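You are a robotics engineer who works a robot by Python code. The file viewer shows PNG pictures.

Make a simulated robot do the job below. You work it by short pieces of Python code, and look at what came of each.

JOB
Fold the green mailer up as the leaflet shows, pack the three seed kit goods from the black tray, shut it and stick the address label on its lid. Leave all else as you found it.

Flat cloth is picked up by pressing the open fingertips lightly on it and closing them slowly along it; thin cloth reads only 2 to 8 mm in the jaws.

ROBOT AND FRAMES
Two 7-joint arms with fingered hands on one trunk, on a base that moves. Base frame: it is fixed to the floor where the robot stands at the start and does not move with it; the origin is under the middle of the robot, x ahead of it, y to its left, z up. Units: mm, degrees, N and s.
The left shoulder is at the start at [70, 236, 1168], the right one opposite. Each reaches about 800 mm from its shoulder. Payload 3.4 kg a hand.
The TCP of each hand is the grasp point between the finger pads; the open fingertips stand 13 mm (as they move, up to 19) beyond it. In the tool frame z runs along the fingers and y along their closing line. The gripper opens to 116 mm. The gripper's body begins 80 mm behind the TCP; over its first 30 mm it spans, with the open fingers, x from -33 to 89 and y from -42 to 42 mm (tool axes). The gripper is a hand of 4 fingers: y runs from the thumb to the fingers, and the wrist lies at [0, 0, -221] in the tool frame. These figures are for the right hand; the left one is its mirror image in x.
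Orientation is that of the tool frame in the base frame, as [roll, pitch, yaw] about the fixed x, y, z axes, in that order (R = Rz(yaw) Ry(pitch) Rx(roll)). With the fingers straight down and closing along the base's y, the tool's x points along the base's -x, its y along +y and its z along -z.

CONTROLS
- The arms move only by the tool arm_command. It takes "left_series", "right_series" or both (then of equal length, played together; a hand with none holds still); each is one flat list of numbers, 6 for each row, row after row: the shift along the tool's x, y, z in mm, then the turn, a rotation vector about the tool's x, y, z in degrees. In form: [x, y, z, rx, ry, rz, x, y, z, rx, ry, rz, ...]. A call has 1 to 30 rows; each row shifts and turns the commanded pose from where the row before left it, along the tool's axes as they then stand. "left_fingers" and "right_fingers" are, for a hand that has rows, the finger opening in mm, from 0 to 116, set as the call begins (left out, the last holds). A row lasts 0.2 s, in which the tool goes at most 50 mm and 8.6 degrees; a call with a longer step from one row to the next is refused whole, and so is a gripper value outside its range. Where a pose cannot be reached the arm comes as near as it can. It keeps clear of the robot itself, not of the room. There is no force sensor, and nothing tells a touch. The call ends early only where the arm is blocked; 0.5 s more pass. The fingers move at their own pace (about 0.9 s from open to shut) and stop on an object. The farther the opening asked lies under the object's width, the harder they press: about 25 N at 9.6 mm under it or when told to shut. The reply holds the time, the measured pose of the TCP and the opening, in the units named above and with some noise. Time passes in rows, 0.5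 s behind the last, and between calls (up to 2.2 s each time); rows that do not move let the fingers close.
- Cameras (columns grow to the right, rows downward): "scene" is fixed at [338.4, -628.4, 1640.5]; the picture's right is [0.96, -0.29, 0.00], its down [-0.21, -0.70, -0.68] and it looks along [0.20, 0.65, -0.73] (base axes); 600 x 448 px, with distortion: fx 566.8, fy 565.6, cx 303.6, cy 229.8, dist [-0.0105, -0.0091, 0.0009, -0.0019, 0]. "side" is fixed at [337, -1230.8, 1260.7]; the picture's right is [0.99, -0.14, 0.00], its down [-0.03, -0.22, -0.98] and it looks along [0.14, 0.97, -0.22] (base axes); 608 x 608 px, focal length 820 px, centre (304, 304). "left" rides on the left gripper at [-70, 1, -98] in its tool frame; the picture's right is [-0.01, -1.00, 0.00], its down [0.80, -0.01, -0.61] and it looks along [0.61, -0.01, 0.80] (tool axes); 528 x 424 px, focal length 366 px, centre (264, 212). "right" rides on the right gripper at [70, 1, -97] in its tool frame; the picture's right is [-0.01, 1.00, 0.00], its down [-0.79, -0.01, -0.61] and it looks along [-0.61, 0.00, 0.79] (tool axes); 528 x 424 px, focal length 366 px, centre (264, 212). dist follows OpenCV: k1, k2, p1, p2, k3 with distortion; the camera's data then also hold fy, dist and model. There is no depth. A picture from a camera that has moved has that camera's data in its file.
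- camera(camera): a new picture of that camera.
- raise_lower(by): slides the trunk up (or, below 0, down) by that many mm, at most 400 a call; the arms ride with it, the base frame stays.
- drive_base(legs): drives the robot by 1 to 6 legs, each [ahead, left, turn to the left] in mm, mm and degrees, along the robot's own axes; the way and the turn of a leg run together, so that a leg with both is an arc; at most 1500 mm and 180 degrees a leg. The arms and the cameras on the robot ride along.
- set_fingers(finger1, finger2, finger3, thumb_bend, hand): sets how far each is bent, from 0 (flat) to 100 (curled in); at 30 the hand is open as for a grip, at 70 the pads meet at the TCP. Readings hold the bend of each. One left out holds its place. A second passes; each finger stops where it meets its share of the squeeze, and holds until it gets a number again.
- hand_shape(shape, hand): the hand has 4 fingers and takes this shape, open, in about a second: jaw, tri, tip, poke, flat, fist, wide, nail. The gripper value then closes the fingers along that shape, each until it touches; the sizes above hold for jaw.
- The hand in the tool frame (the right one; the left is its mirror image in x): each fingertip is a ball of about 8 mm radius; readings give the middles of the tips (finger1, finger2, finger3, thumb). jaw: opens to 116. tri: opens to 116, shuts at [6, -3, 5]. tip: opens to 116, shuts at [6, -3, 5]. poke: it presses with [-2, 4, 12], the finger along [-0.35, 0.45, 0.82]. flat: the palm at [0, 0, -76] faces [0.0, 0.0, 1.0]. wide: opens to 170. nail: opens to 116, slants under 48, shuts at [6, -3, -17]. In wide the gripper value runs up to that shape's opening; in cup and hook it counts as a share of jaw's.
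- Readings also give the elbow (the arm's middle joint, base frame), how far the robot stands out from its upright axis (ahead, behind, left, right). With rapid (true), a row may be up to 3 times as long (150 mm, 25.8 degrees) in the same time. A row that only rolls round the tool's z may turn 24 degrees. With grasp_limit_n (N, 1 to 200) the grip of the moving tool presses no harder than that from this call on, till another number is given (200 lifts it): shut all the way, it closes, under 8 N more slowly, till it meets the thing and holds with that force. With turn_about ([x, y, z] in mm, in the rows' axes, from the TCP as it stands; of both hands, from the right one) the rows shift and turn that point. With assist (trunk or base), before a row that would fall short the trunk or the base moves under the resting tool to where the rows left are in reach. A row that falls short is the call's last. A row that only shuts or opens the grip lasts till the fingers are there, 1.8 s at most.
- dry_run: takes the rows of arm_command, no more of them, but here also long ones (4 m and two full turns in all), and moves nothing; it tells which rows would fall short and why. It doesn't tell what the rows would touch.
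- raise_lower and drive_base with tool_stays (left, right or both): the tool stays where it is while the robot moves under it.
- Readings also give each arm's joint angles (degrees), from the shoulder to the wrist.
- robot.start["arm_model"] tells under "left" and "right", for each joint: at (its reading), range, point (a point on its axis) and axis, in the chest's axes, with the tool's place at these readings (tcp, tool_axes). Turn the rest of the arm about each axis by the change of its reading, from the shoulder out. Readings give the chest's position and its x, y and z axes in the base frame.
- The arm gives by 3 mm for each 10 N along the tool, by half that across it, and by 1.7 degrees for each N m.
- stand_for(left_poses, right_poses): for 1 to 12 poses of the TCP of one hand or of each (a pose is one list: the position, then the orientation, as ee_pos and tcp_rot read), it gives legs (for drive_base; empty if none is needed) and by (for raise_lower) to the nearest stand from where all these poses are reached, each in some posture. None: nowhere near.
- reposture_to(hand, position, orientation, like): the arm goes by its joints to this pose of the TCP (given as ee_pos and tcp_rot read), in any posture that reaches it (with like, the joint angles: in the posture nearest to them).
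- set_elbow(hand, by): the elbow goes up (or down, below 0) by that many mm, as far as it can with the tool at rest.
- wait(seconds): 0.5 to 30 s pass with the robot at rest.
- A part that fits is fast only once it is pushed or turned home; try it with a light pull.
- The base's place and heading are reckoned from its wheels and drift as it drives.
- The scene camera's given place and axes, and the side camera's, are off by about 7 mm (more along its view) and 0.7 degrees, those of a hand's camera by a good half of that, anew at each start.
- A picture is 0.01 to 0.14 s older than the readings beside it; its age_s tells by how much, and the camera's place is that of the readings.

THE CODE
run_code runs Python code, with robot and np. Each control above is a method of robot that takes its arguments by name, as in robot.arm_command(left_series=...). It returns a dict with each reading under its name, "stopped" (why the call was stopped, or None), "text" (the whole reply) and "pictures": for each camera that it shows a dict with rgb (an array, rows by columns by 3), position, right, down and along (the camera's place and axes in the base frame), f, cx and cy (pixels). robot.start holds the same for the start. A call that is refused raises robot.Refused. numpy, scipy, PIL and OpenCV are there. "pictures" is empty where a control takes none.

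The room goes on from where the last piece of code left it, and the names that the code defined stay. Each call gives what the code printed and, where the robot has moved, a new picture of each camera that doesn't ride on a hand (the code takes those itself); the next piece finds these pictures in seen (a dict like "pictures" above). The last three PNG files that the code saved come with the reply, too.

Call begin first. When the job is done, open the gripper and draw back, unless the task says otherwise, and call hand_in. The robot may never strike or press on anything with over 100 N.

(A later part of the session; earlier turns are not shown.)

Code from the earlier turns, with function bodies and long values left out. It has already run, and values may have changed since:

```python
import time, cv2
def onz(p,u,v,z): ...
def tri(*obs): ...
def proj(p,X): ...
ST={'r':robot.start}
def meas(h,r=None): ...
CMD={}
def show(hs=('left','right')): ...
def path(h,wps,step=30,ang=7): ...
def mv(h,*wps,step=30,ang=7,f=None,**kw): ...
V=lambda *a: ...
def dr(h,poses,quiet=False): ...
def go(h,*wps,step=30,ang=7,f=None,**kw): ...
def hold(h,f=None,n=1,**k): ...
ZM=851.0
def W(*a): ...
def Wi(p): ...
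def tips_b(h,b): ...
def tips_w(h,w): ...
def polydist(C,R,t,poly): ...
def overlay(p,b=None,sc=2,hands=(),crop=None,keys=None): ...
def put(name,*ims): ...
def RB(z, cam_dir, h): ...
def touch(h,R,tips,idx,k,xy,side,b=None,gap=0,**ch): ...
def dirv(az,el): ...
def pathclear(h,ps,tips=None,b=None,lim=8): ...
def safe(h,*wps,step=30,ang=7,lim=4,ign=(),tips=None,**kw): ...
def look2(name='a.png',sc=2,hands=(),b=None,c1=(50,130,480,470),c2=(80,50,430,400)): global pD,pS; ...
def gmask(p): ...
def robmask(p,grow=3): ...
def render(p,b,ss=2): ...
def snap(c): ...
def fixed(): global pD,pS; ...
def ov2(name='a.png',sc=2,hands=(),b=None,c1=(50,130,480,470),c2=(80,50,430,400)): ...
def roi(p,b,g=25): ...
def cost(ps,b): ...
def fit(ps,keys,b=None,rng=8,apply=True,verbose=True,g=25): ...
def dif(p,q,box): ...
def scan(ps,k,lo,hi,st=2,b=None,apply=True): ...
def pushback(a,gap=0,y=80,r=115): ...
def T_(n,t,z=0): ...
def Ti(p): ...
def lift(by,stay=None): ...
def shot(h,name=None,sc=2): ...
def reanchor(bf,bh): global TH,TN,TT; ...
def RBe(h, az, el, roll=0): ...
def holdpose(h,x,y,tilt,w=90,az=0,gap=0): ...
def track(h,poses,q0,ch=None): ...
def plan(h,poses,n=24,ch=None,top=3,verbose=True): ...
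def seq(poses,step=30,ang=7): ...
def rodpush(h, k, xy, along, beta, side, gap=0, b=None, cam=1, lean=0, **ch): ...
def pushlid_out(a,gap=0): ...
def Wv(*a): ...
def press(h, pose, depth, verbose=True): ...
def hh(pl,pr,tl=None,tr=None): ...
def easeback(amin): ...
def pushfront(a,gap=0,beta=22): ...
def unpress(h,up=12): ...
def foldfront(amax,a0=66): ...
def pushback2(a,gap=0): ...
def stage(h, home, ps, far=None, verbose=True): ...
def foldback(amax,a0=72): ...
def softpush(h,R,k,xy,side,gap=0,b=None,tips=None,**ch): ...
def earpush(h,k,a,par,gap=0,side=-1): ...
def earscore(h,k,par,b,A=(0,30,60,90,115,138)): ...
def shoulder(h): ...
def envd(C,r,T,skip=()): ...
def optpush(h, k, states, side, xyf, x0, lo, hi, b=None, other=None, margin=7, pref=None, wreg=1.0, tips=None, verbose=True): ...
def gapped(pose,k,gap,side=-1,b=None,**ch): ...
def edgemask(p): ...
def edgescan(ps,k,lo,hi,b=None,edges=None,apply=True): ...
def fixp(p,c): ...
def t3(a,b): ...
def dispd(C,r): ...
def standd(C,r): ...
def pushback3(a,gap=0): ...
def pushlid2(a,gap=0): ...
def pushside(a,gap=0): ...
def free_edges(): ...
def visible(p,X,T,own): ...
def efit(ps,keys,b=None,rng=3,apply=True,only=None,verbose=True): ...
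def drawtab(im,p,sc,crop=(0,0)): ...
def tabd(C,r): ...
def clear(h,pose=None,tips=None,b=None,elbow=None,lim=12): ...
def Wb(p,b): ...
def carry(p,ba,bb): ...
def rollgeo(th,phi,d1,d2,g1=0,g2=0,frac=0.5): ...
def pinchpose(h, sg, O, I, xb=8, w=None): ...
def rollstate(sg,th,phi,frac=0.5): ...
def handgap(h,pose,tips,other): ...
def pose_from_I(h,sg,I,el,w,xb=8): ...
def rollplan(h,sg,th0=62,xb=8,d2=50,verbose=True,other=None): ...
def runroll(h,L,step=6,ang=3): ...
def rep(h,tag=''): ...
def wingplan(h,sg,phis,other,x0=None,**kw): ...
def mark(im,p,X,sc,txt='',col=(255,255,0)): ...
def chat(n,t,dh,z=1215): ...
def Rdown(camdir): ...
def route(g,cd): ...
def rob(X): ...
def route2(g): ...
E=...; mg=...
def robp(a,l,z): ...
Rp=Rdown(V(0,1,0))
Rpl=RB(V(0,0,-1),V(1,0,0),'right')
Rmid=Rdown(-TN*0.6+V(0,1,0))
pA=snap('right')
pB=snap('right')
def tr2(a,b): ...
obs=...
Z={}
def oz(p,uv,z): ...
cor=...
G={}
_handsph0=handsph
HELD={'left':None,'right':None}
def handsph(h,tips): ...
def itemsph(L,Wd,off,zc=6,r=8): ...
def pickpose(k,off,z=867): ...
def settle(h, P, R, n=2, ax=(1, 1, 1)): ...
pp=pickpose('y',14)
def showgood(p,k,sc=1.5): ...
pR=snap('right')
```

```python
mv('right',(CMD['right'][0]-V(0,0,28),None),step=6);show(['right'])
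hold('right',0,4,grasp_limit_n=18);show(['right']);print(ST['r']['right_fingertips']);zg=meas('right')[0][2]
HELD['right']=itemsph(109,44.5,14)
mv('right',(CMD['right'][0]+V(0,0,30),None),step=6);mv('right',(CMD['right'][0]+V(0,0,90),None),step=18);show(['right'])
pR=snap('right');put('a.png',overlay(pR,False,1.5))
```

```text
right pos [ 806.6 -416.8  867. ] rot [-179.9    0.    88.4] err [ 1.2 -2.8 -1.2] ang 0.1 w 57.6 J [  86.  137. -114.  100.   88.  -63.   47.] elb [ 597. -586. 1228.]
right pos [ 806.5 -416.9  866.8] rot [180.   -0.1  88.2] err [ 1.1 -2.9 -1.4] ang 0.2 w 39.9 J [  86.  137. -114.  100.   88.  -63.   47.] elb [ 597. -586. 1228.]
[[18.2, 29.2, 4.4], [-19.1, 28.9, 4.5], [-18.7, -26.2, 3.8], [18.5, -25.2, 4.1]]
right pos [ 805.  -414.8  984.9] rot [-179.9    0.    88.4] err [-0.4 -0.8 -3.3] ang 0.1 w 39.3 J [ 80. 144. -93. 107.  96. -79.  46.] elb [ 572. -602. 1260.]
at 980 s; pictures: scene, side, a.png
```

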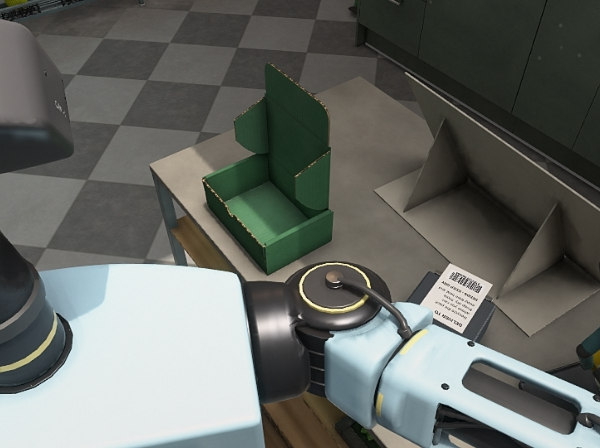

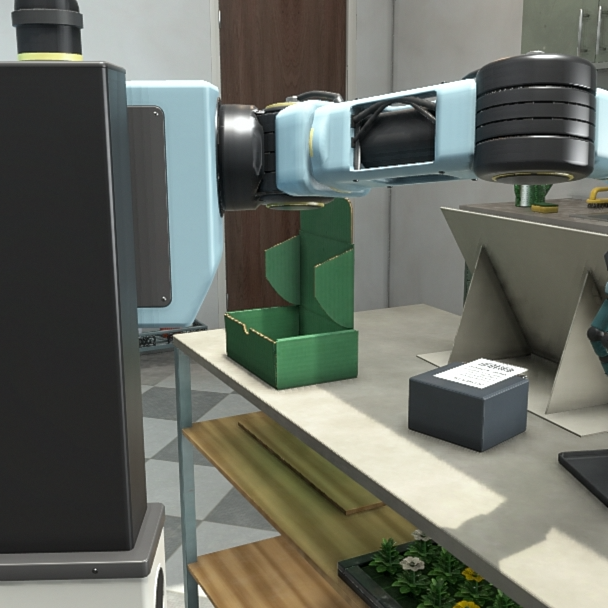

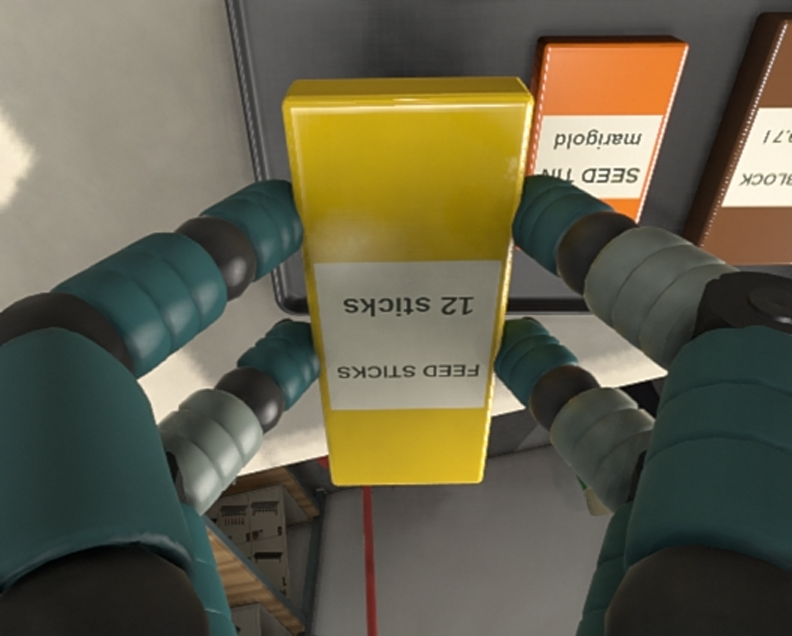

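```python
HELD['right']=itemsph(109,44.5,10.5)
toBox=[(T_(200,860,160),Rp),(T_(150,660,170),Rmid),(W(95,200,170),Rpl),(W(90,-20,150),Rpl),(W(40,-32,125),Rpl)]
safe('right',*toBox,lim=14,step=28);show(['right']);print(clear('right',elbow=ST['r']['right_elbow'],lim=60))
pR=snap('right');put('a.png',overlay(pR,None,1.5))
dn=path('right',[(W(8,-33,100),Rpl),(W(6,-33,30),Rpl),(W(0,-33,16),Rpl)],step=15);print(dr('right',dn),pathclear('right',dn,lim=10))
mg,Q,E=track('right',dn,ST['r']['right_joint angles']);print(mg,Wi(E[-1]).round(),[clear('right',p,None,None,e,lim=25) for p,e in list(zip(dn,E))[-1:]])
```

```text
right hand would fall short: row 2, 3 (row 2: joint 2 at its end (1 is at the shoulder); short by 53.0 mm and 2.0 degrees; another posture of the arm reaches the last pose; with assist the robot looks for a place from which the rows are in reach)
Traceback (most recent call last):
  File "code164", line 3, in <module>
    safe('right',*toBox,lim=14,step=28);show(['right']);print(clear('right',elbow=ST['r']['right_elbow'],lim=60))
    ~~~~^^^^^^^^^^^^^^^^^^^^^^^^^^^^^^^
  File "code31", line 11, in safe
    if not dr(h,ps): raise RuntimeError('dry run failed')
                     ^^^^^^^^^^^^^^^^^^^^^^^^^^^^^^^^^^^^
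RuntimeError: dry run failed
at 980 s; pictures: scene, side
```

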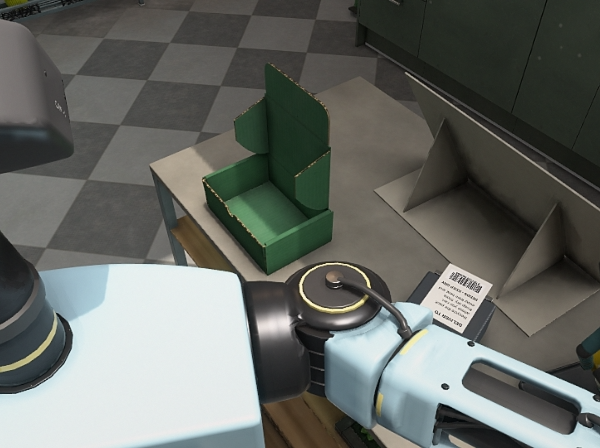

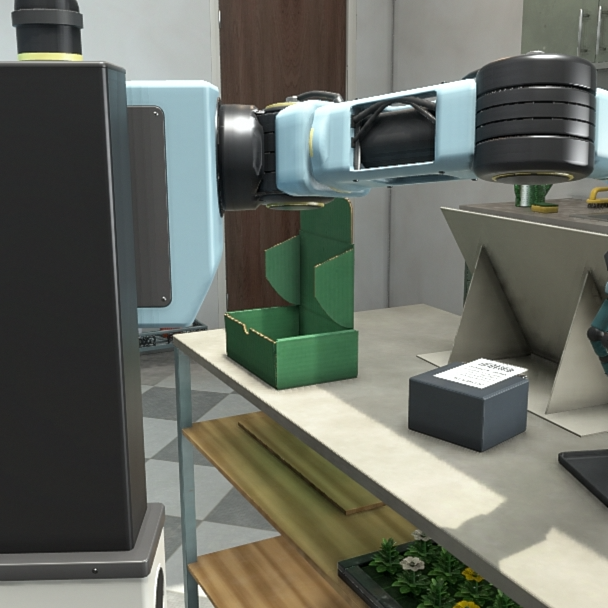

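```python
toBox=[(T_(240,830,160),Rp),(T_(190,700,170),Rmid),(W(95,200,170),Rpl),(W(90,-20,150),Rpl),(W(40,-32,125),Rpl)]
safe('right',*toBox,lim=14,step=28);show(['right']);print(clear('right',elbow=ST['r']['right_elbow'],lim=60))
pR=snap('right');put('a.png',overlay(pR,None,1.5))
dn=path('right',[(W(8,-33,100),Rpl),(W(6,-33,30),Rpl),(W(0,-33,16),Rpl)],step=15);print(dr('right',dn),pathclear('right',dn,lim=10))
mg,Q,E=track('right',dn,ST['r']['right_joint angles']);print(mg,Wi(E[-1]).round(),[clear('right',p,None,None,e,lim=25) for p,e in list(zip(dn,E))[-1:]])
```

```text
right pos [433.6 132.4 976.2] rot [ 179.8   -0.1 -162.9] err [ 0.7 -0.2  0.2] ang 0.3 w 39.3 J [ 80.  30. -78.  69.  79. -92.  13.] elb [ 564. -147. 1187.]
{'front': (33.8, 'item-'), 'back': (59.0, 'item+'), 'lid': (44.7, 'item+'), 'tuck': (46.3, 'pod+'), 'feM': (56.4, 'tip0+'), 'sideM': (55.2, 'tip1+'), 'spM': (50.9, 'tip1-'), 'inM': (50.9, 'tip1-'), 'wingM': (15.7, 'prox1+')}
True {'wingM': (1.4, 'prox1+', 2), 'spM': (8.2, 'prox1-', 6), 'inM': (6.9, 'prox1-', 7), 'base': (1.0, 'item+', 9), 'back': (5.6, 'item+', 9), 'lid': (9.5, 'pod+', 9), 'table': (3.0, 'item', 9)}
22.796787163445018 [ 28. 269. 270.] [{'base': (1.0, 'item+'), 'front': (21.7, 'cam-'), 'back': (5.6, 'item+'), 'lid': (9.5, 'pod+'), 'tuck': (12.8, 'wrist+'), 'wingP': (13.2, 'fore+'), 'feM': (11.2, 'prox0+'), 'beM': (10.2, 'prox1+'), 'sideM': (12.9, 'prox1+'), 'spM': (15.3, 'prox1+'), 'inM': (6.9, 'prox1-'), 'wingM': (19.2, 'palm+'), 'table': (3.0, 'item')}]
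at 988 s; pictures: scene, side, a.png
```

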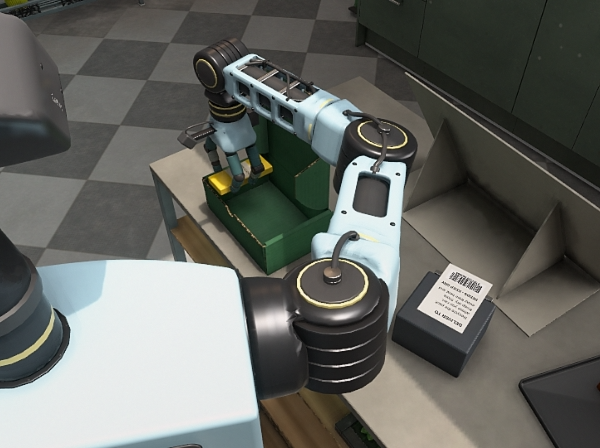

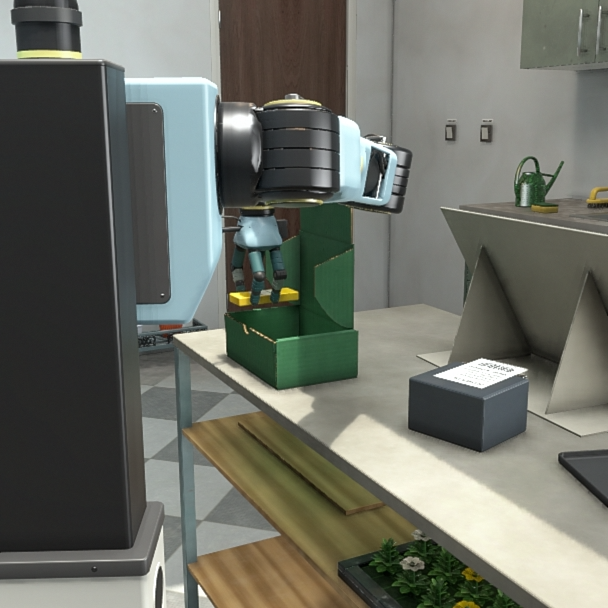

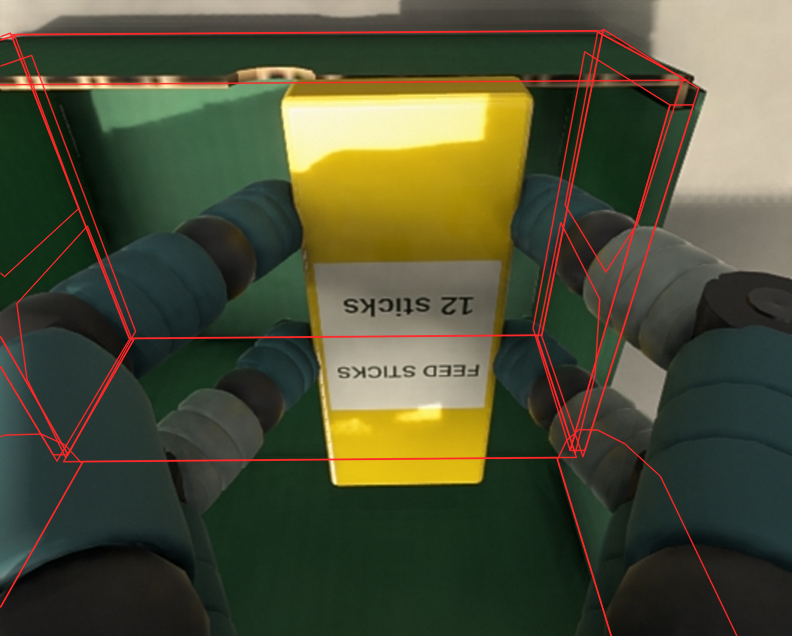

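```python
safe('right',(W(20,-22,100),Rpl),(W(16,-22,60),Rpl),(W(3,-22,26),Rpl),lim=4,step=12)
settle('right',W(0,-22,22),Rpl);mv('right',(CMD['right'][0]-V(0,0,7),None),step=3);rep('right','down');print(clear('right',elbow=ST['r']['right_elbow'],lim=15))
hold('right',56,3,grasp_limit_n=200);HELD['right']=None
mv('right',(CMD['right'][0]+V(0,0,26),None),step=9)
pR=snap('right');a=overlay(pR,None,1.5,keys=['base','lid','back'])
hold('right',0,4)
mv('right',(W(0,22,41),Rpl),step=12);settle('right',W(0,22,30),Rpl);mv('right',(CMD['right'][0]-V(0,0,14.5),None),step=4);rep('right','beside');print(clear('right',elbow=ST['r']['right_elbow'],lim=15))
pR=snap('right');put('a.png',a,overlay(pR,None,1.5,keys=['base','lid','back']))
```

```text
down w 39.7 pos [ -1.2 -21.7  15.4] err [-2.2  1.4  0.7] tips y [-49.7, -50.3, 4.5, 3.5] z [11.0, 11.7, 11.5, 11.2]
{'base': (0.3, 'item+'), 'back': (4.3, 'item+'), 'lid': (8.0, 'pod+'), 'tuck': (11.2, 'wrist+'), 'table': (2.3, 'item')}
beside w 0.0 pos [-0.3 21.5 16.5] err [-1.5  0.3  0.1] tips y [16.8, 18.4, 29.5, 26.5] z [11.0, 12.4, 11.8, 12.4]
{'base': (2.0, 'tip0+'), 'lid': (8.9, 'pod+'), 'tuck': (12.2, 'wrist+'), 'wingP': (13.7, 'fore-'), 'table': (4.0, 'tip0')}
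at 1003 s; pictures: scene, side, a.png
```

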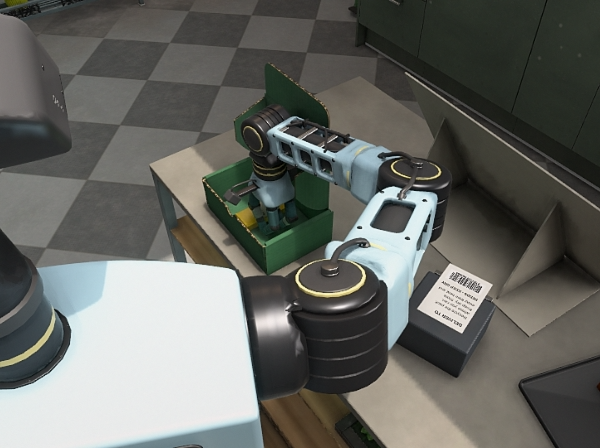

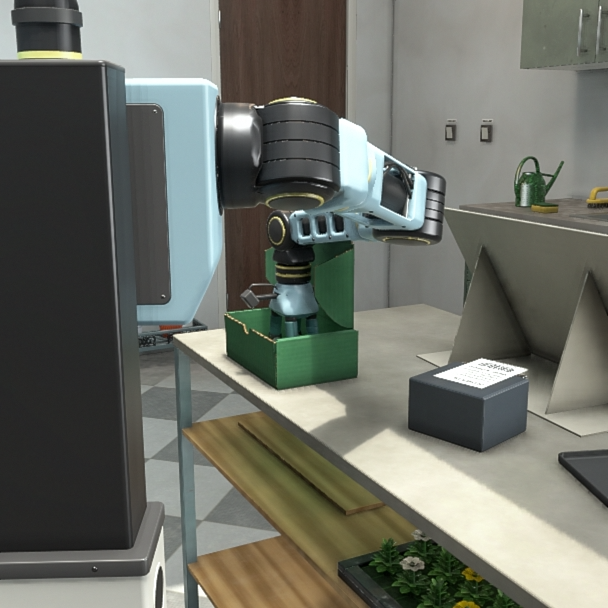

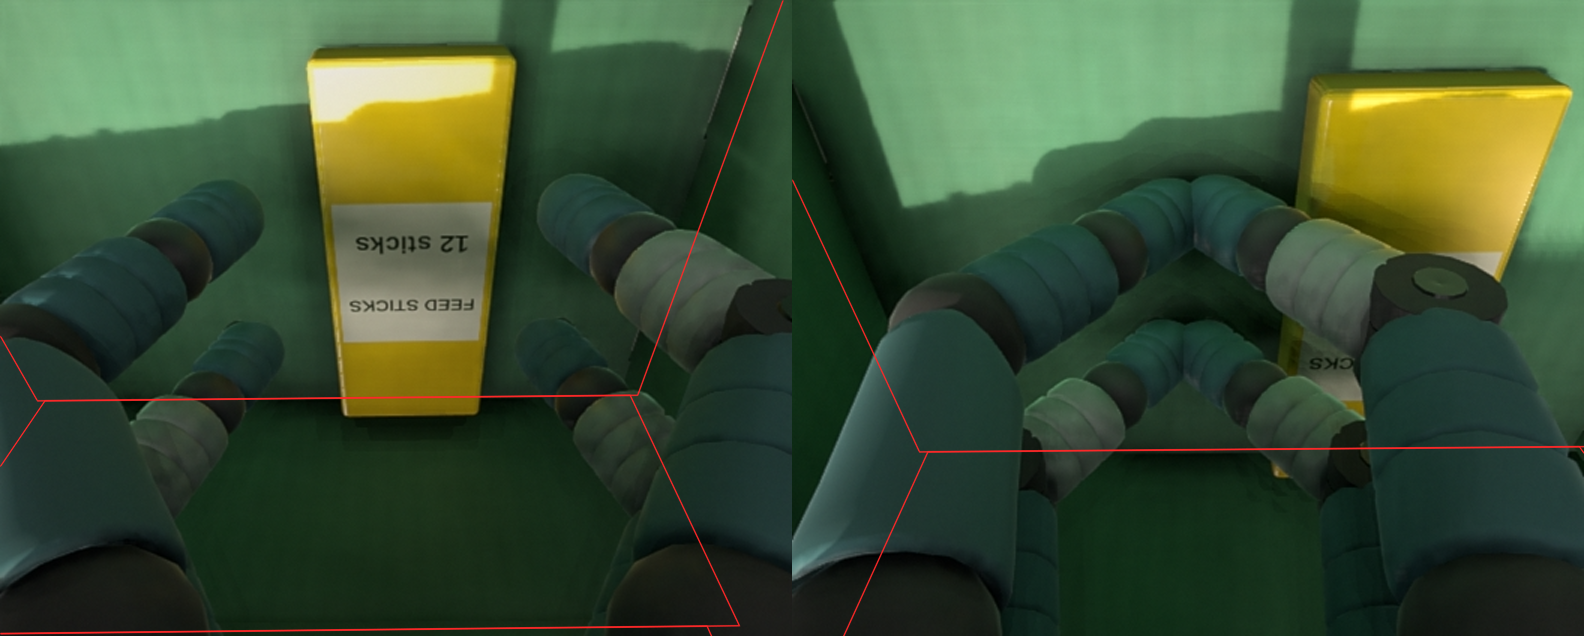

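```python
mv('right',(CMD['right'][0]+Wv(-2,-45,0),None),step=4);rep('right','pushed')
mv('right',(CMD['right'][0]+Wv(0,6,0),None),step=4)
safe('right',(W(6,-15,60),Rpl),lim=1,ign=('base','table'),step=12);hold('right',90,3)
pR=snap('right');fixed();fit([pD,pS],['x','y','yaw'],rng=2,apply=False)
def blob(p,k,z=17):
    hsv=cv2.cvtColor(p['rgb'],cv2.COLOR_RGB2HSV).astype(int);H,S_,Vv=hsv[...,0],hsv[...,1],hsv[...,2]
    m={'y':(H>=19)&(H<=36)&(S_>110)&(Vv>60),'o':(H>=5)&(H<=18)&(S_>150)&(Vv>90)}[k]
    m=cv2.morphologyEx(m.astype(np.uint8),cv2.MORPH_OPEN,np.ones((3,3),np.uint8));v,u=np.nonzero(m)
    X=np.array([Wi(onz(p,a,b,ZM+z)) for a,b in zip(u[::7],v[::7])]);X=X[(np.abs(X[:,0])<66)&(np.abs(X[:,1])<100)]
    return [np.percentile(X[(X[:,0]>a)&(X[:,0]<b),1],[0.5,99.5]).round(1).tolist() if ((X[:,0]>a)&(X[:,0]<b)).sum()>5 else None for a,b in((-70,-40),(10,35))],np.percentile(X[:,0],[0.3,99.7]).round(1)
print(blob(pR,'y'));put('a.png',overlay(pR,None,1.5,keys=['base','back','inM']))
```

```text
pushed w 0.0 pos [ -2.3 -23.2  16.1] err [-1.5  0.5 -0.3] tips y [-28.0, -26.4, -15.3, -18.3] z [10.7, 11.9, 11.3, 12.1]
{'x': 482.3, 'y': 114.7, 'yaw': -163.4} 1111
([[-80.2, -36.3], [-86.6, -40.4]], array([-65.4,  43.2]))
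at 1010 s; pictures: scene, side, a.png
```

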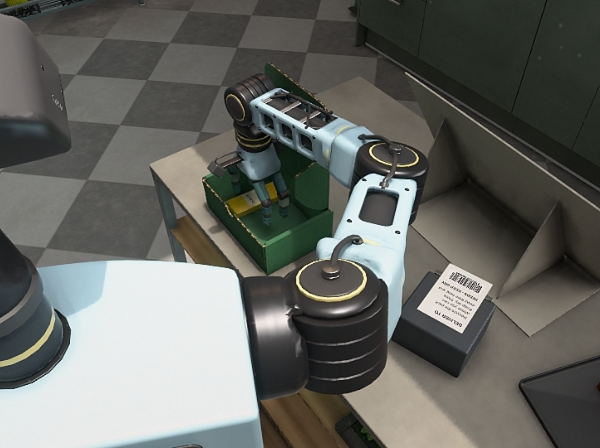

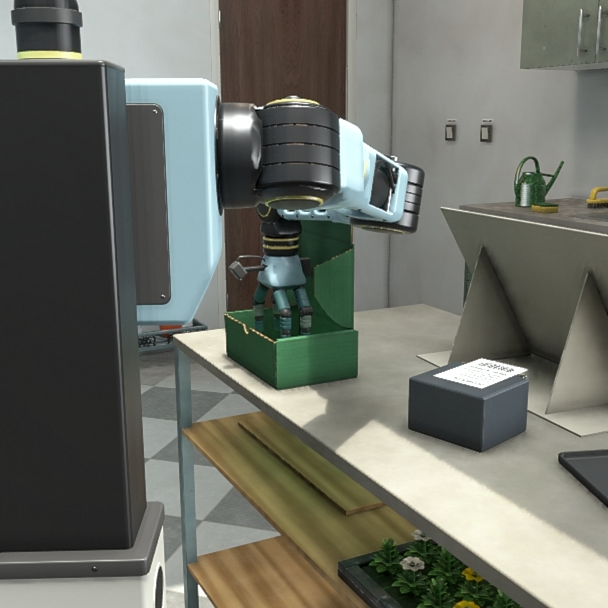

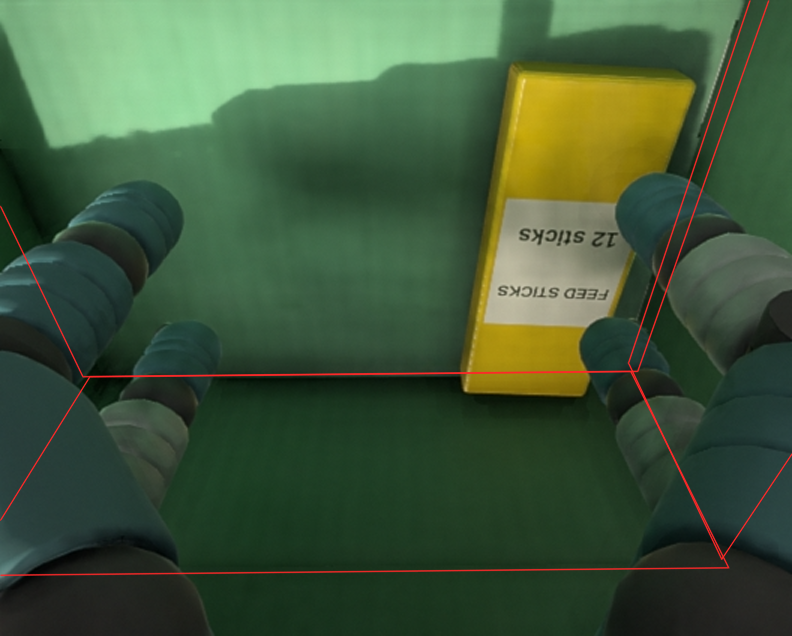

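```python
hold('right',63,2)
toTray=[(W(25,-10,110),Rpl),(W(90,0,160),Rpl),(W(95,200,170),Rpl),(T_(190,700,170),Rmid),(T_(240,830,160),Rp),(T_(280,900,130),Rp)]
pp=pickpose('o',12,867.5)
safe('right',*toTray,(pp[0]+V(0,0,70),pp[1]),lim=12,step=30);mv('right',(pp[0]+V(0,0,28),pp[1]),step=10);settle('right',pp[0]+V(0,0,28),pp[1])
pR=snap('right');put('a.png',showgood(pR,'o',1.5));show(['right'])
```

```text
right pos [ 882.4 -419.2  896.3] rot [-179.9   -0.1   88.3] err [4.4 0.9 0.2] ang 0.1 w 61.8 J [  84.  127. -108.   80.   98.  -68.   35.] elb [ 630. -555. 1228.]
at 1022 s; pictures: scene, side, a.png
```

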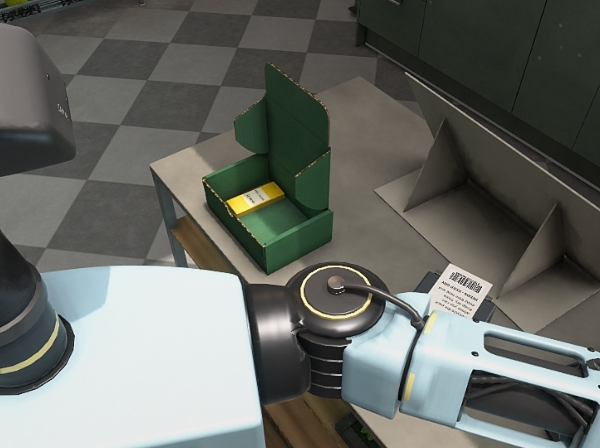

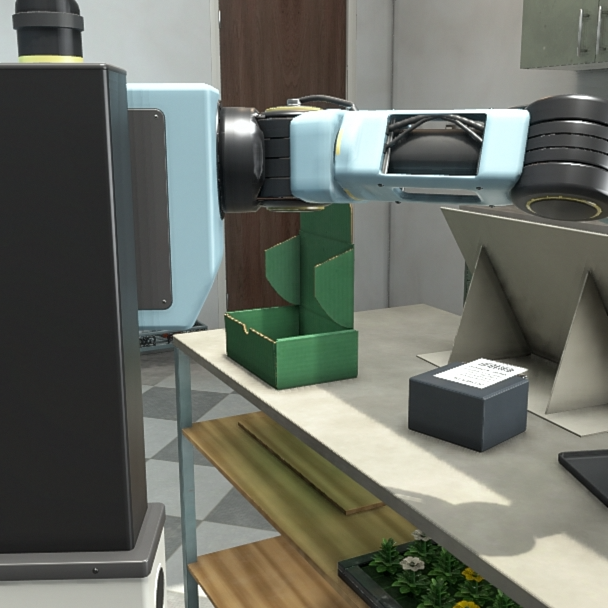

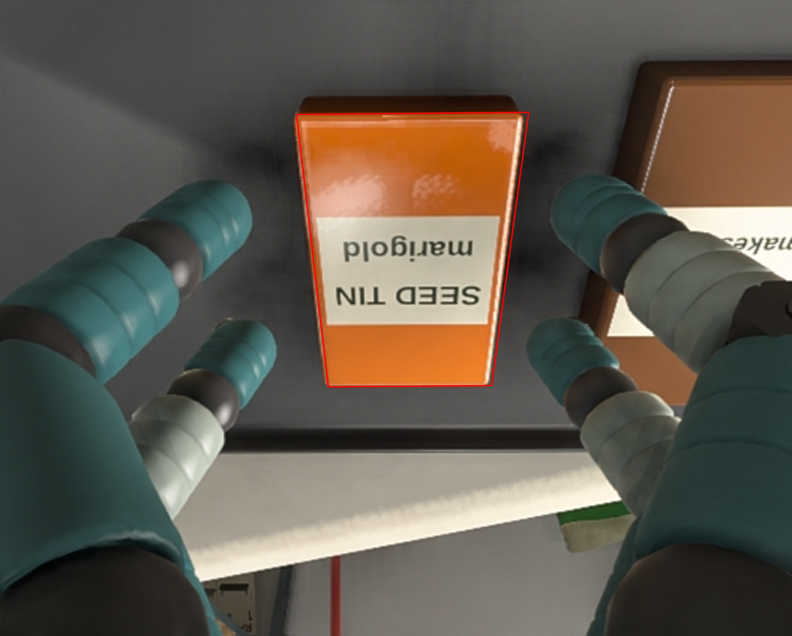

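```python
mv('right',(CMD['right'][0]+V(0.7,0,-29),None),step=6);show(['right'])
hold('right',0,4,grasp_limit_n=18);show(['right'])
off=float((meas('right')[0]-G['o']['c'])@G['o']['ax']);print('off',off);assert 42<ST['r']['right_gripper_width']<54
HELD['right']=itemsph(84,51,off)
mv('right',(CMD['right'][0]+V(0,0,30),None),step=6);mv('right',(CMD['right'][0]+V(0,0,85),None),step=18)
pR=snap('right');a=overlay(pR,False,1.5)
toBox=[(T_(265,890,150),Rp),(T_(240,830,160),Rp),(T_(190,700,170),Rmid),(W(95,200,170),Rpl),(W(90,10,150),Rpl),(W(40,12,125),Rpl)]
safe('right',*toBox,lim=14,step=28);show(['right'])
safe('right',(W(20,18,100),Rpl),(W(14,20,60),Rpl),(W(2,20,30),Rpl),lim=4,step=12)
print(clear('right',elbow=ST['r']['right_elbow'],lim=25))
pR=snap('right');put('a.png',a,overlay(pR,None,1.5,keys=['base','back']))
```

```text
right pos [ 879.5 -420.4  867.2] rot [-179.9    0.    88.3] err [ 0.8 -0.3  0.1] ang 0.1 w 61.9 J [  87.  125. -115.   78.   98.  -64.   35.] elb [ 634. -549. 1222.]
right pos [ 879.7 -420.3  867.2] rot [179.9   0.1  88.3] err [ 1.  -0.2  0.1] ang 0.1 w 46.3 J [  87.  125. -115.   78.   98.  -64.   35.] elb [ 633. -545. 1221.]
off 9.961022444894738
right pos [447.6  86.  974.7] rot [ 180.    -0.2 -162.9] err [ 1.8 -4.6 -1.3] ang 0.2 w 46.3 J [ 79.  41. -78.  85.  81. -93.  18.] elb [ 599. -178. 1184.]
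{'base': (13.9, 'item+'), 'back': (19.8, 'item+'), 'lid': (9.4, 'pod+'), 'tuck': (12.4, 'wrist+'), 'feP': (23.0, 'prox3+'), 'beP': (22.8, 'prox2+'), 'spP': (20.6, 'prox2+'), 'inP': (19.5, 'prox2-'), 'wingP': (22.9, 'fore-'), 'table': (15.9, 'item')}
at 1040 s; pictures: scene, side, a.png
```

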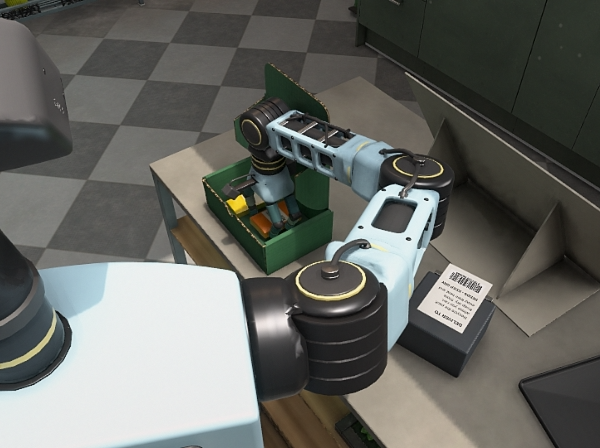

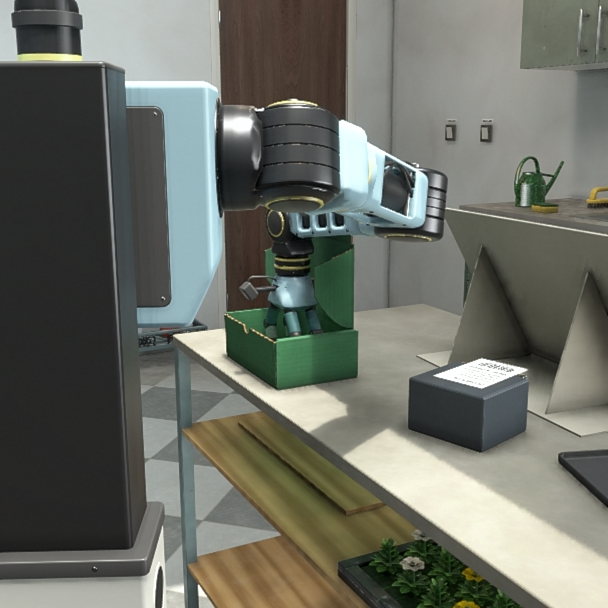

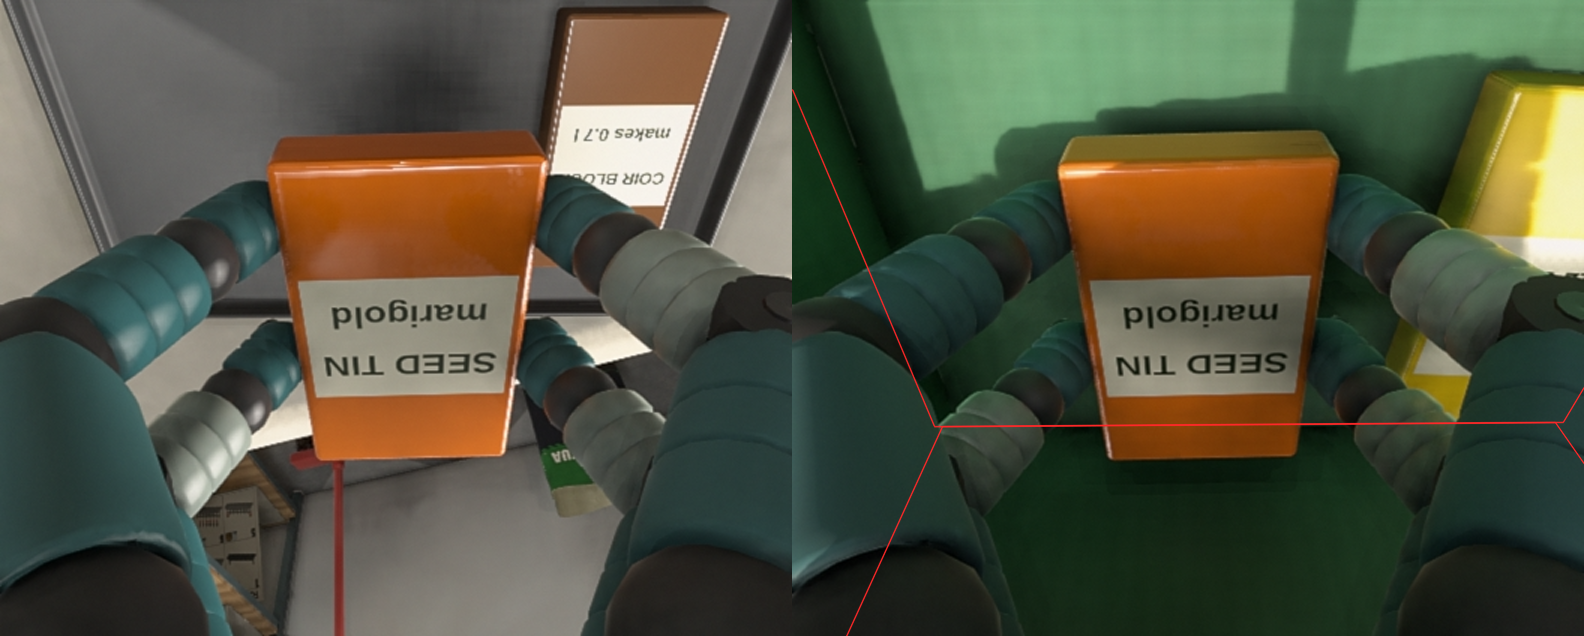

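```python
settle('right',W(0,26,23),Rpl);mv('right',(CMD['right'][0]-V(0,0,7.5),None),step=3);rep('right','down');print(clear('right',elbow=ST['r']['right_elbow'],lim=15))
hold('right',60,3,grasp_limit_n=200);HELD['right']=None
mv('right',(CMD['right'][0]+V(0,0,26),None),step=9)
hold('right',0,4)
mv('right',(W(-1,-19,41),Rpl),step=12);settle('right',W(-1,-19,34),Rpl);mv('right',(CMD['right'][0]-V(0,0,18),None),step=4);rep('right','beside')
d=20.5-Wi(meas('right')[0])[1]
mv('right',(CMD['right'][0]+Wv(0,d,0),None),step=4);rep('right','pushed')
mv('right',(CMD['right'][0]+Wv(0,-8,0),None),step=4)
safe('right',(W(8,0,62),Rpl),lim=1,ign=('base','table'),step=12);hold('right',116,3)
pR=snap('right');print(blob(pR,'y'),blob(pR,'o'));put('a.png',overlay(pR,None,1.5,keys=['base','back','inM','inP']))
```

```text
down w 46.3 pos [-0.6 27.6 14.2] err [-2.3  0.7 -1.3] tips y [-4.5, -5.6, 56.5, 57.5] z [10.9, 9.7, 10.0, 9.6]
{'base': (-1.0, 'item+'), 'lid': (8.4, 'pod+'), 'tuck': (11.5, 'wrist+'), 'inP': (12.5, 'prox2-'), 'wingP': (12.1, 'fore+'), 'table': (1.0, 'item')}
beside w 0.2 pos [ -0.7 -18.8  16.4] err [-1.9  0.7  0. ] tips y [-23.8, -22.8, -13.3, -14.2] z [11.8, 11.9, 11.5, 12.0]
pushed w 0.2 pos [-1.4 19.8 16.7] err [-2.6  0.   0.3] tips y [14.8, 15.8, 25.3, 24.4] z [12.1, 12.2, 11.8, 12.3]
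([[-81.2, -35.8], [-86.1, 67.9]], array([-65.7,  42.4])) ([[40.1, 76.2], [36.7, 87.7]], array([-51. ,  34.4]))
at 1058 s; pictures: scene, side, a.png
```

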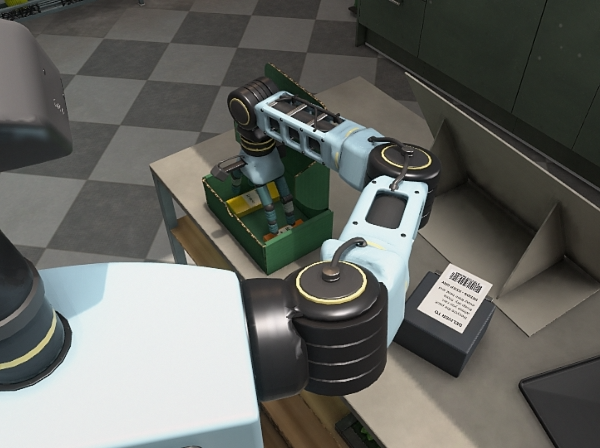

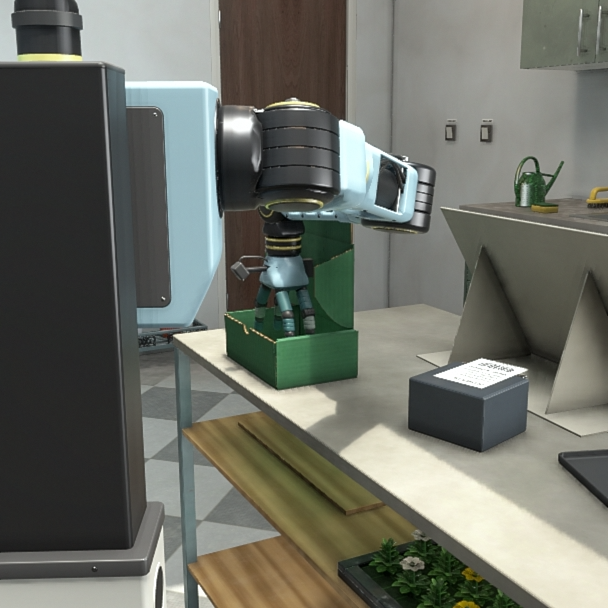

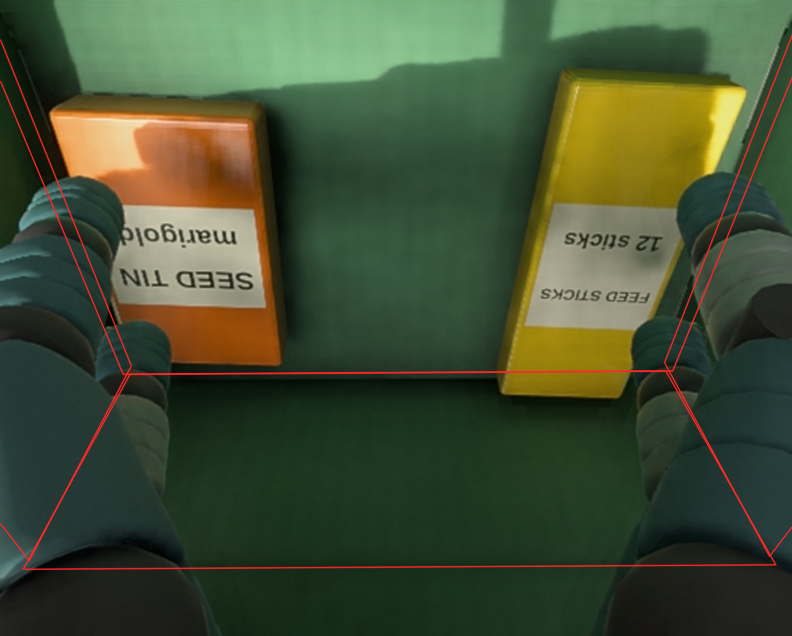

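```python
for uv in [(50,113),(254,121),(281,365),(575,82),(746,88),(620,398),(508,396)]: print(Wi(onz(pR,uv[0]/1.5-.17,uv[1]/1.5-.17,ZM+17)).round(1),end=' ')
hold('right',66,2)
toTray=[(W(25,0,110),Rpl),(W(90,0,160),Rpl),(W(95,200,170),Rpl),(T_(190,700,170),Rmid),(T_(240,830,160),Rp),(T_(290,910,130),Rp)]
pp=pickpose('b',13,867.5)
safe('right',*toTray,(pp[0]+V(0,0,70),pp[1]),lim=12,step=30);go('right',(pp[0]+V(0,0,28),pp[1]),step=10);settle('right',pp[0]+V(0,0,28),pp[1],n=1)
pR=snap('right');put('a.png',showgood(pR,'b',1.5));show(['right']);print(dr('right',path('right',[(CMD['right'][0]-V(0,0,29),None)],step=6)))
```

```text
[33.6 87.  17. ] [31.3 36.1 17. ] [-51.9  40.3  17. ] [ 40.2 -43.6  17. ] [ 38.6 -85.9  17. ] [-69.1 -81.1  17. ] [-67.7 -40.1  17. ] right pos [ 965.6 -420.8  896.8] rot [-179.6    0.    89.3] err [ 1.1 -0.5 -0.4] ang 0.5 w 66.7 J [  93.  106. -122.   41.  112.  -71.   14.] elb [ 680. -467. 1209.]
True
at 1072 s; pictures: scene, side, a.png
```

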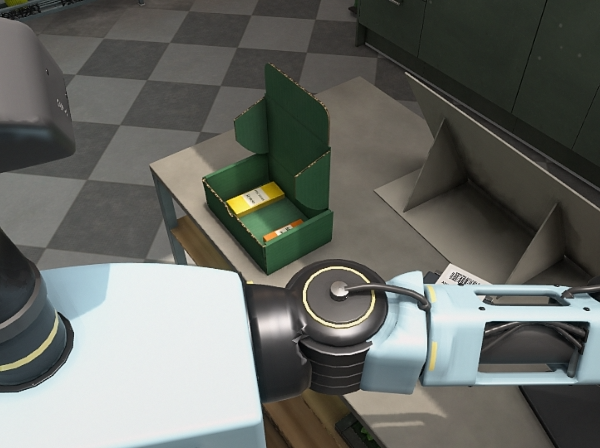

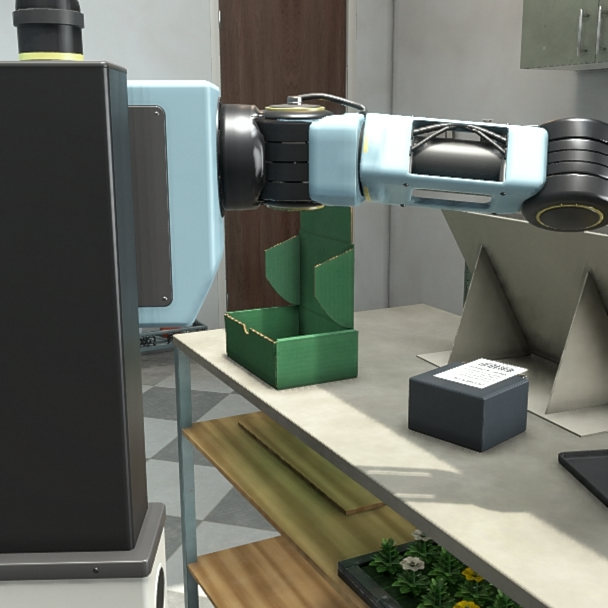

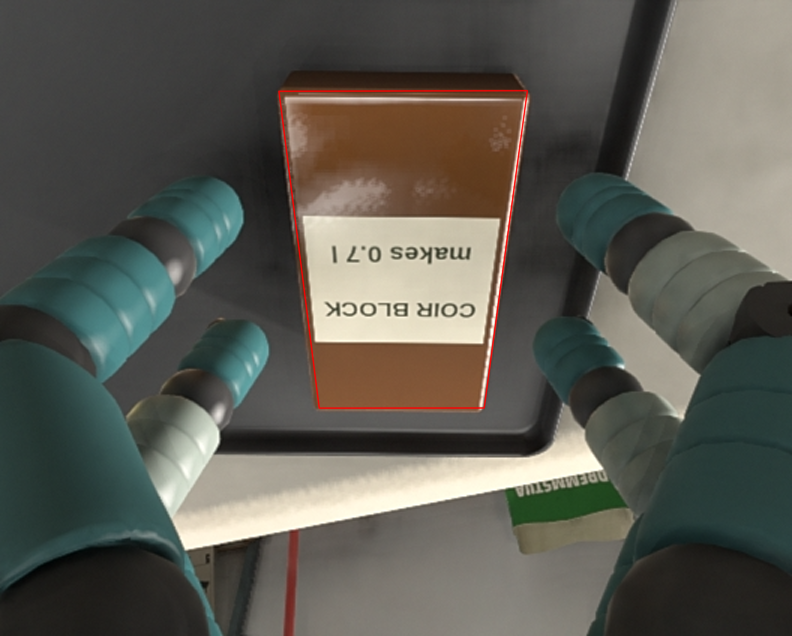

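```python
print([onz(pR,u/1.5,v/1.5,z).round(1) for u,v,z in[(625,50,853),(560,300,853),(665,30,865),(585,320,865)]])
hold('right',61.5,2)
mv('right',(CMD['right'][0]+V(-0.5,0,-14),None),step=5);settle('right',pp[0]+V(-0.5,0,14),pp[1],n=1)
mv('right',(CMD['right'][0]+V(0,0,-13.5),None),step=5);show(['right'])
hold('right',0,4,grasp_limit_n=18);show(['right'])
off=float((meas('right')[0]-G['b']['c'])@G['b']['ax']);print('off',off);assert 44<ST['r']['right_gripper_width']<57
HELD['right']=itemsph(99,54,off)
mv('right',(CMD['right'][0]+V(0,0,30),None),step=6);go('right',(CMD['right'][0]+V(-20,0,85),None),step=18)
pR=snap('right');a=overlay(pR,False,1.5)
toBox=[(T_(280,905,150),Rp),(T_(240,830,160),Rp),(T_(190,700,170),Rmid),(W(95,200,170),Rpl),(W(90,0,150),Rpl),(W(40,-2,125),Rpl)]
safe('right',*toBox,lim=14,step=28);show(['right'])
safe('right',(W(20,-2,100),Rpl),(W(14,-2,60),Rpl),(W(2,-2,42),Rpl),lim=4,step=12);settle('right',W(0,-2,40),Rpl)
pR=snap('right');put('a.png',a,overlay(pR,None,1.5,keys=['base','back']))
```

```text
[array([1018.8, -380.3,  853. ]), array([1015.2, -452.3,  853. ]), array([1021.7, -374.1,  865. ]), array([1019.6, -451. ,  865. ])]
right pos [ 965.2 -421.9  868.3] rot [-179.6   -0.1   89.3] err [ 1.2 -1.6 -1.4] ang 0.5 w 61.3 J [ 102.  102. -139.   36.  121.  -67.   11.] elb [ 682. -452. 1196.]
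right pos [ 965.1 -422.   868.1] rot [-179.6   -0.1   89.3] err [ 1.1 -1.7 -1.6] ang 0.5 w 49.2 J [ 101.  102. -139.   36.  121.  -67.   11.] elb [ 682. -452. 1196.]
off 11.731815375099668
right pos [442.7 107.1 976.3] rot [-180.     0.  -163.2] err [1.  3.2 0.3] ang 0.2 w 49.0 J [ 78.  36. -77.  78.  79. -94.  16.] elb [ 588. -165. 1185.]
at 1092 s; pictures: scene, side, a.png
```

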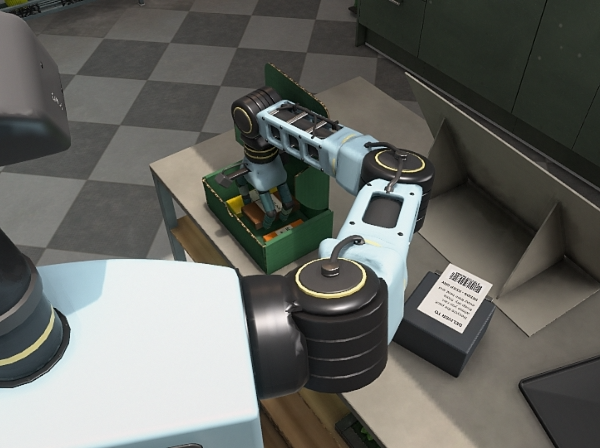

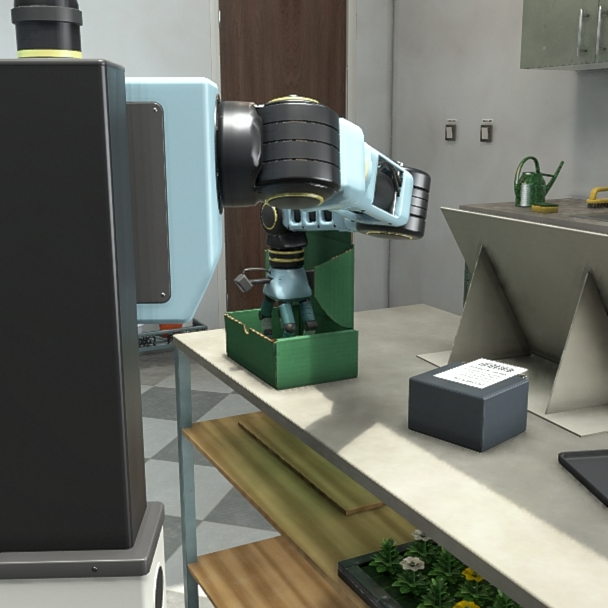

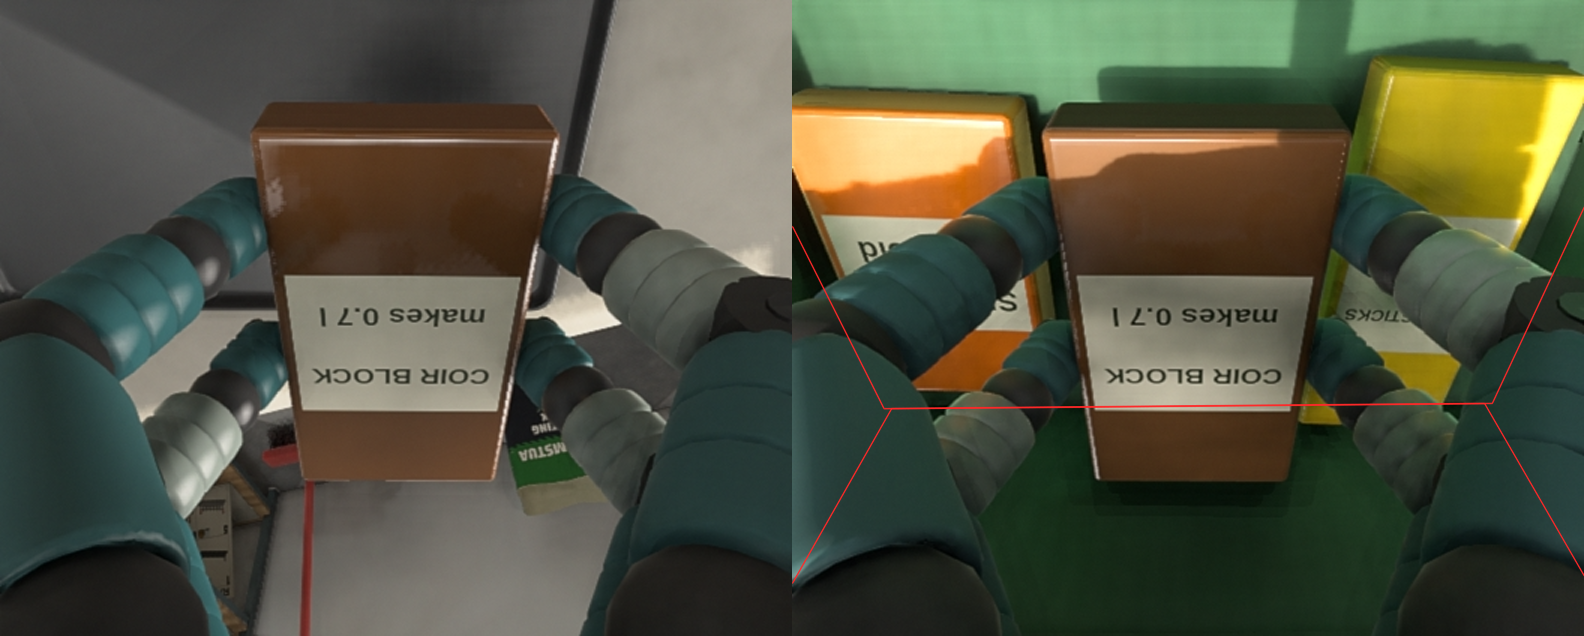

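```python
settle('right',W(0,-3.2,32),Rpl);mv('right',(CMD['right'][0]-V(0,0,8),None),step=2);rep('right','down')
hold('right',55,3);HELD['right']=None
mv('right',(CMD['right'][0]+V(0,0,14),None),step=5)
safe('right',(W(8,0,70),Rpl),lim=1,ign=('base','table'),step=12);hold('right',116,3,grasp_limit_n=200)
pR=snap('right');put('a.png',overlay(pR,None,2,keys=['base','back','inM','inP']))
```

```text
down w 49.0 pos [-0.2 -1.6 23. ] err [-1.7  2.6 -0.2] tips y [-33.5, -33.7, 29.8, 30.9] z [19.1, 18.8, 17.7, 19.4]
at 1100 s; pictures: scene, side, a.png
```

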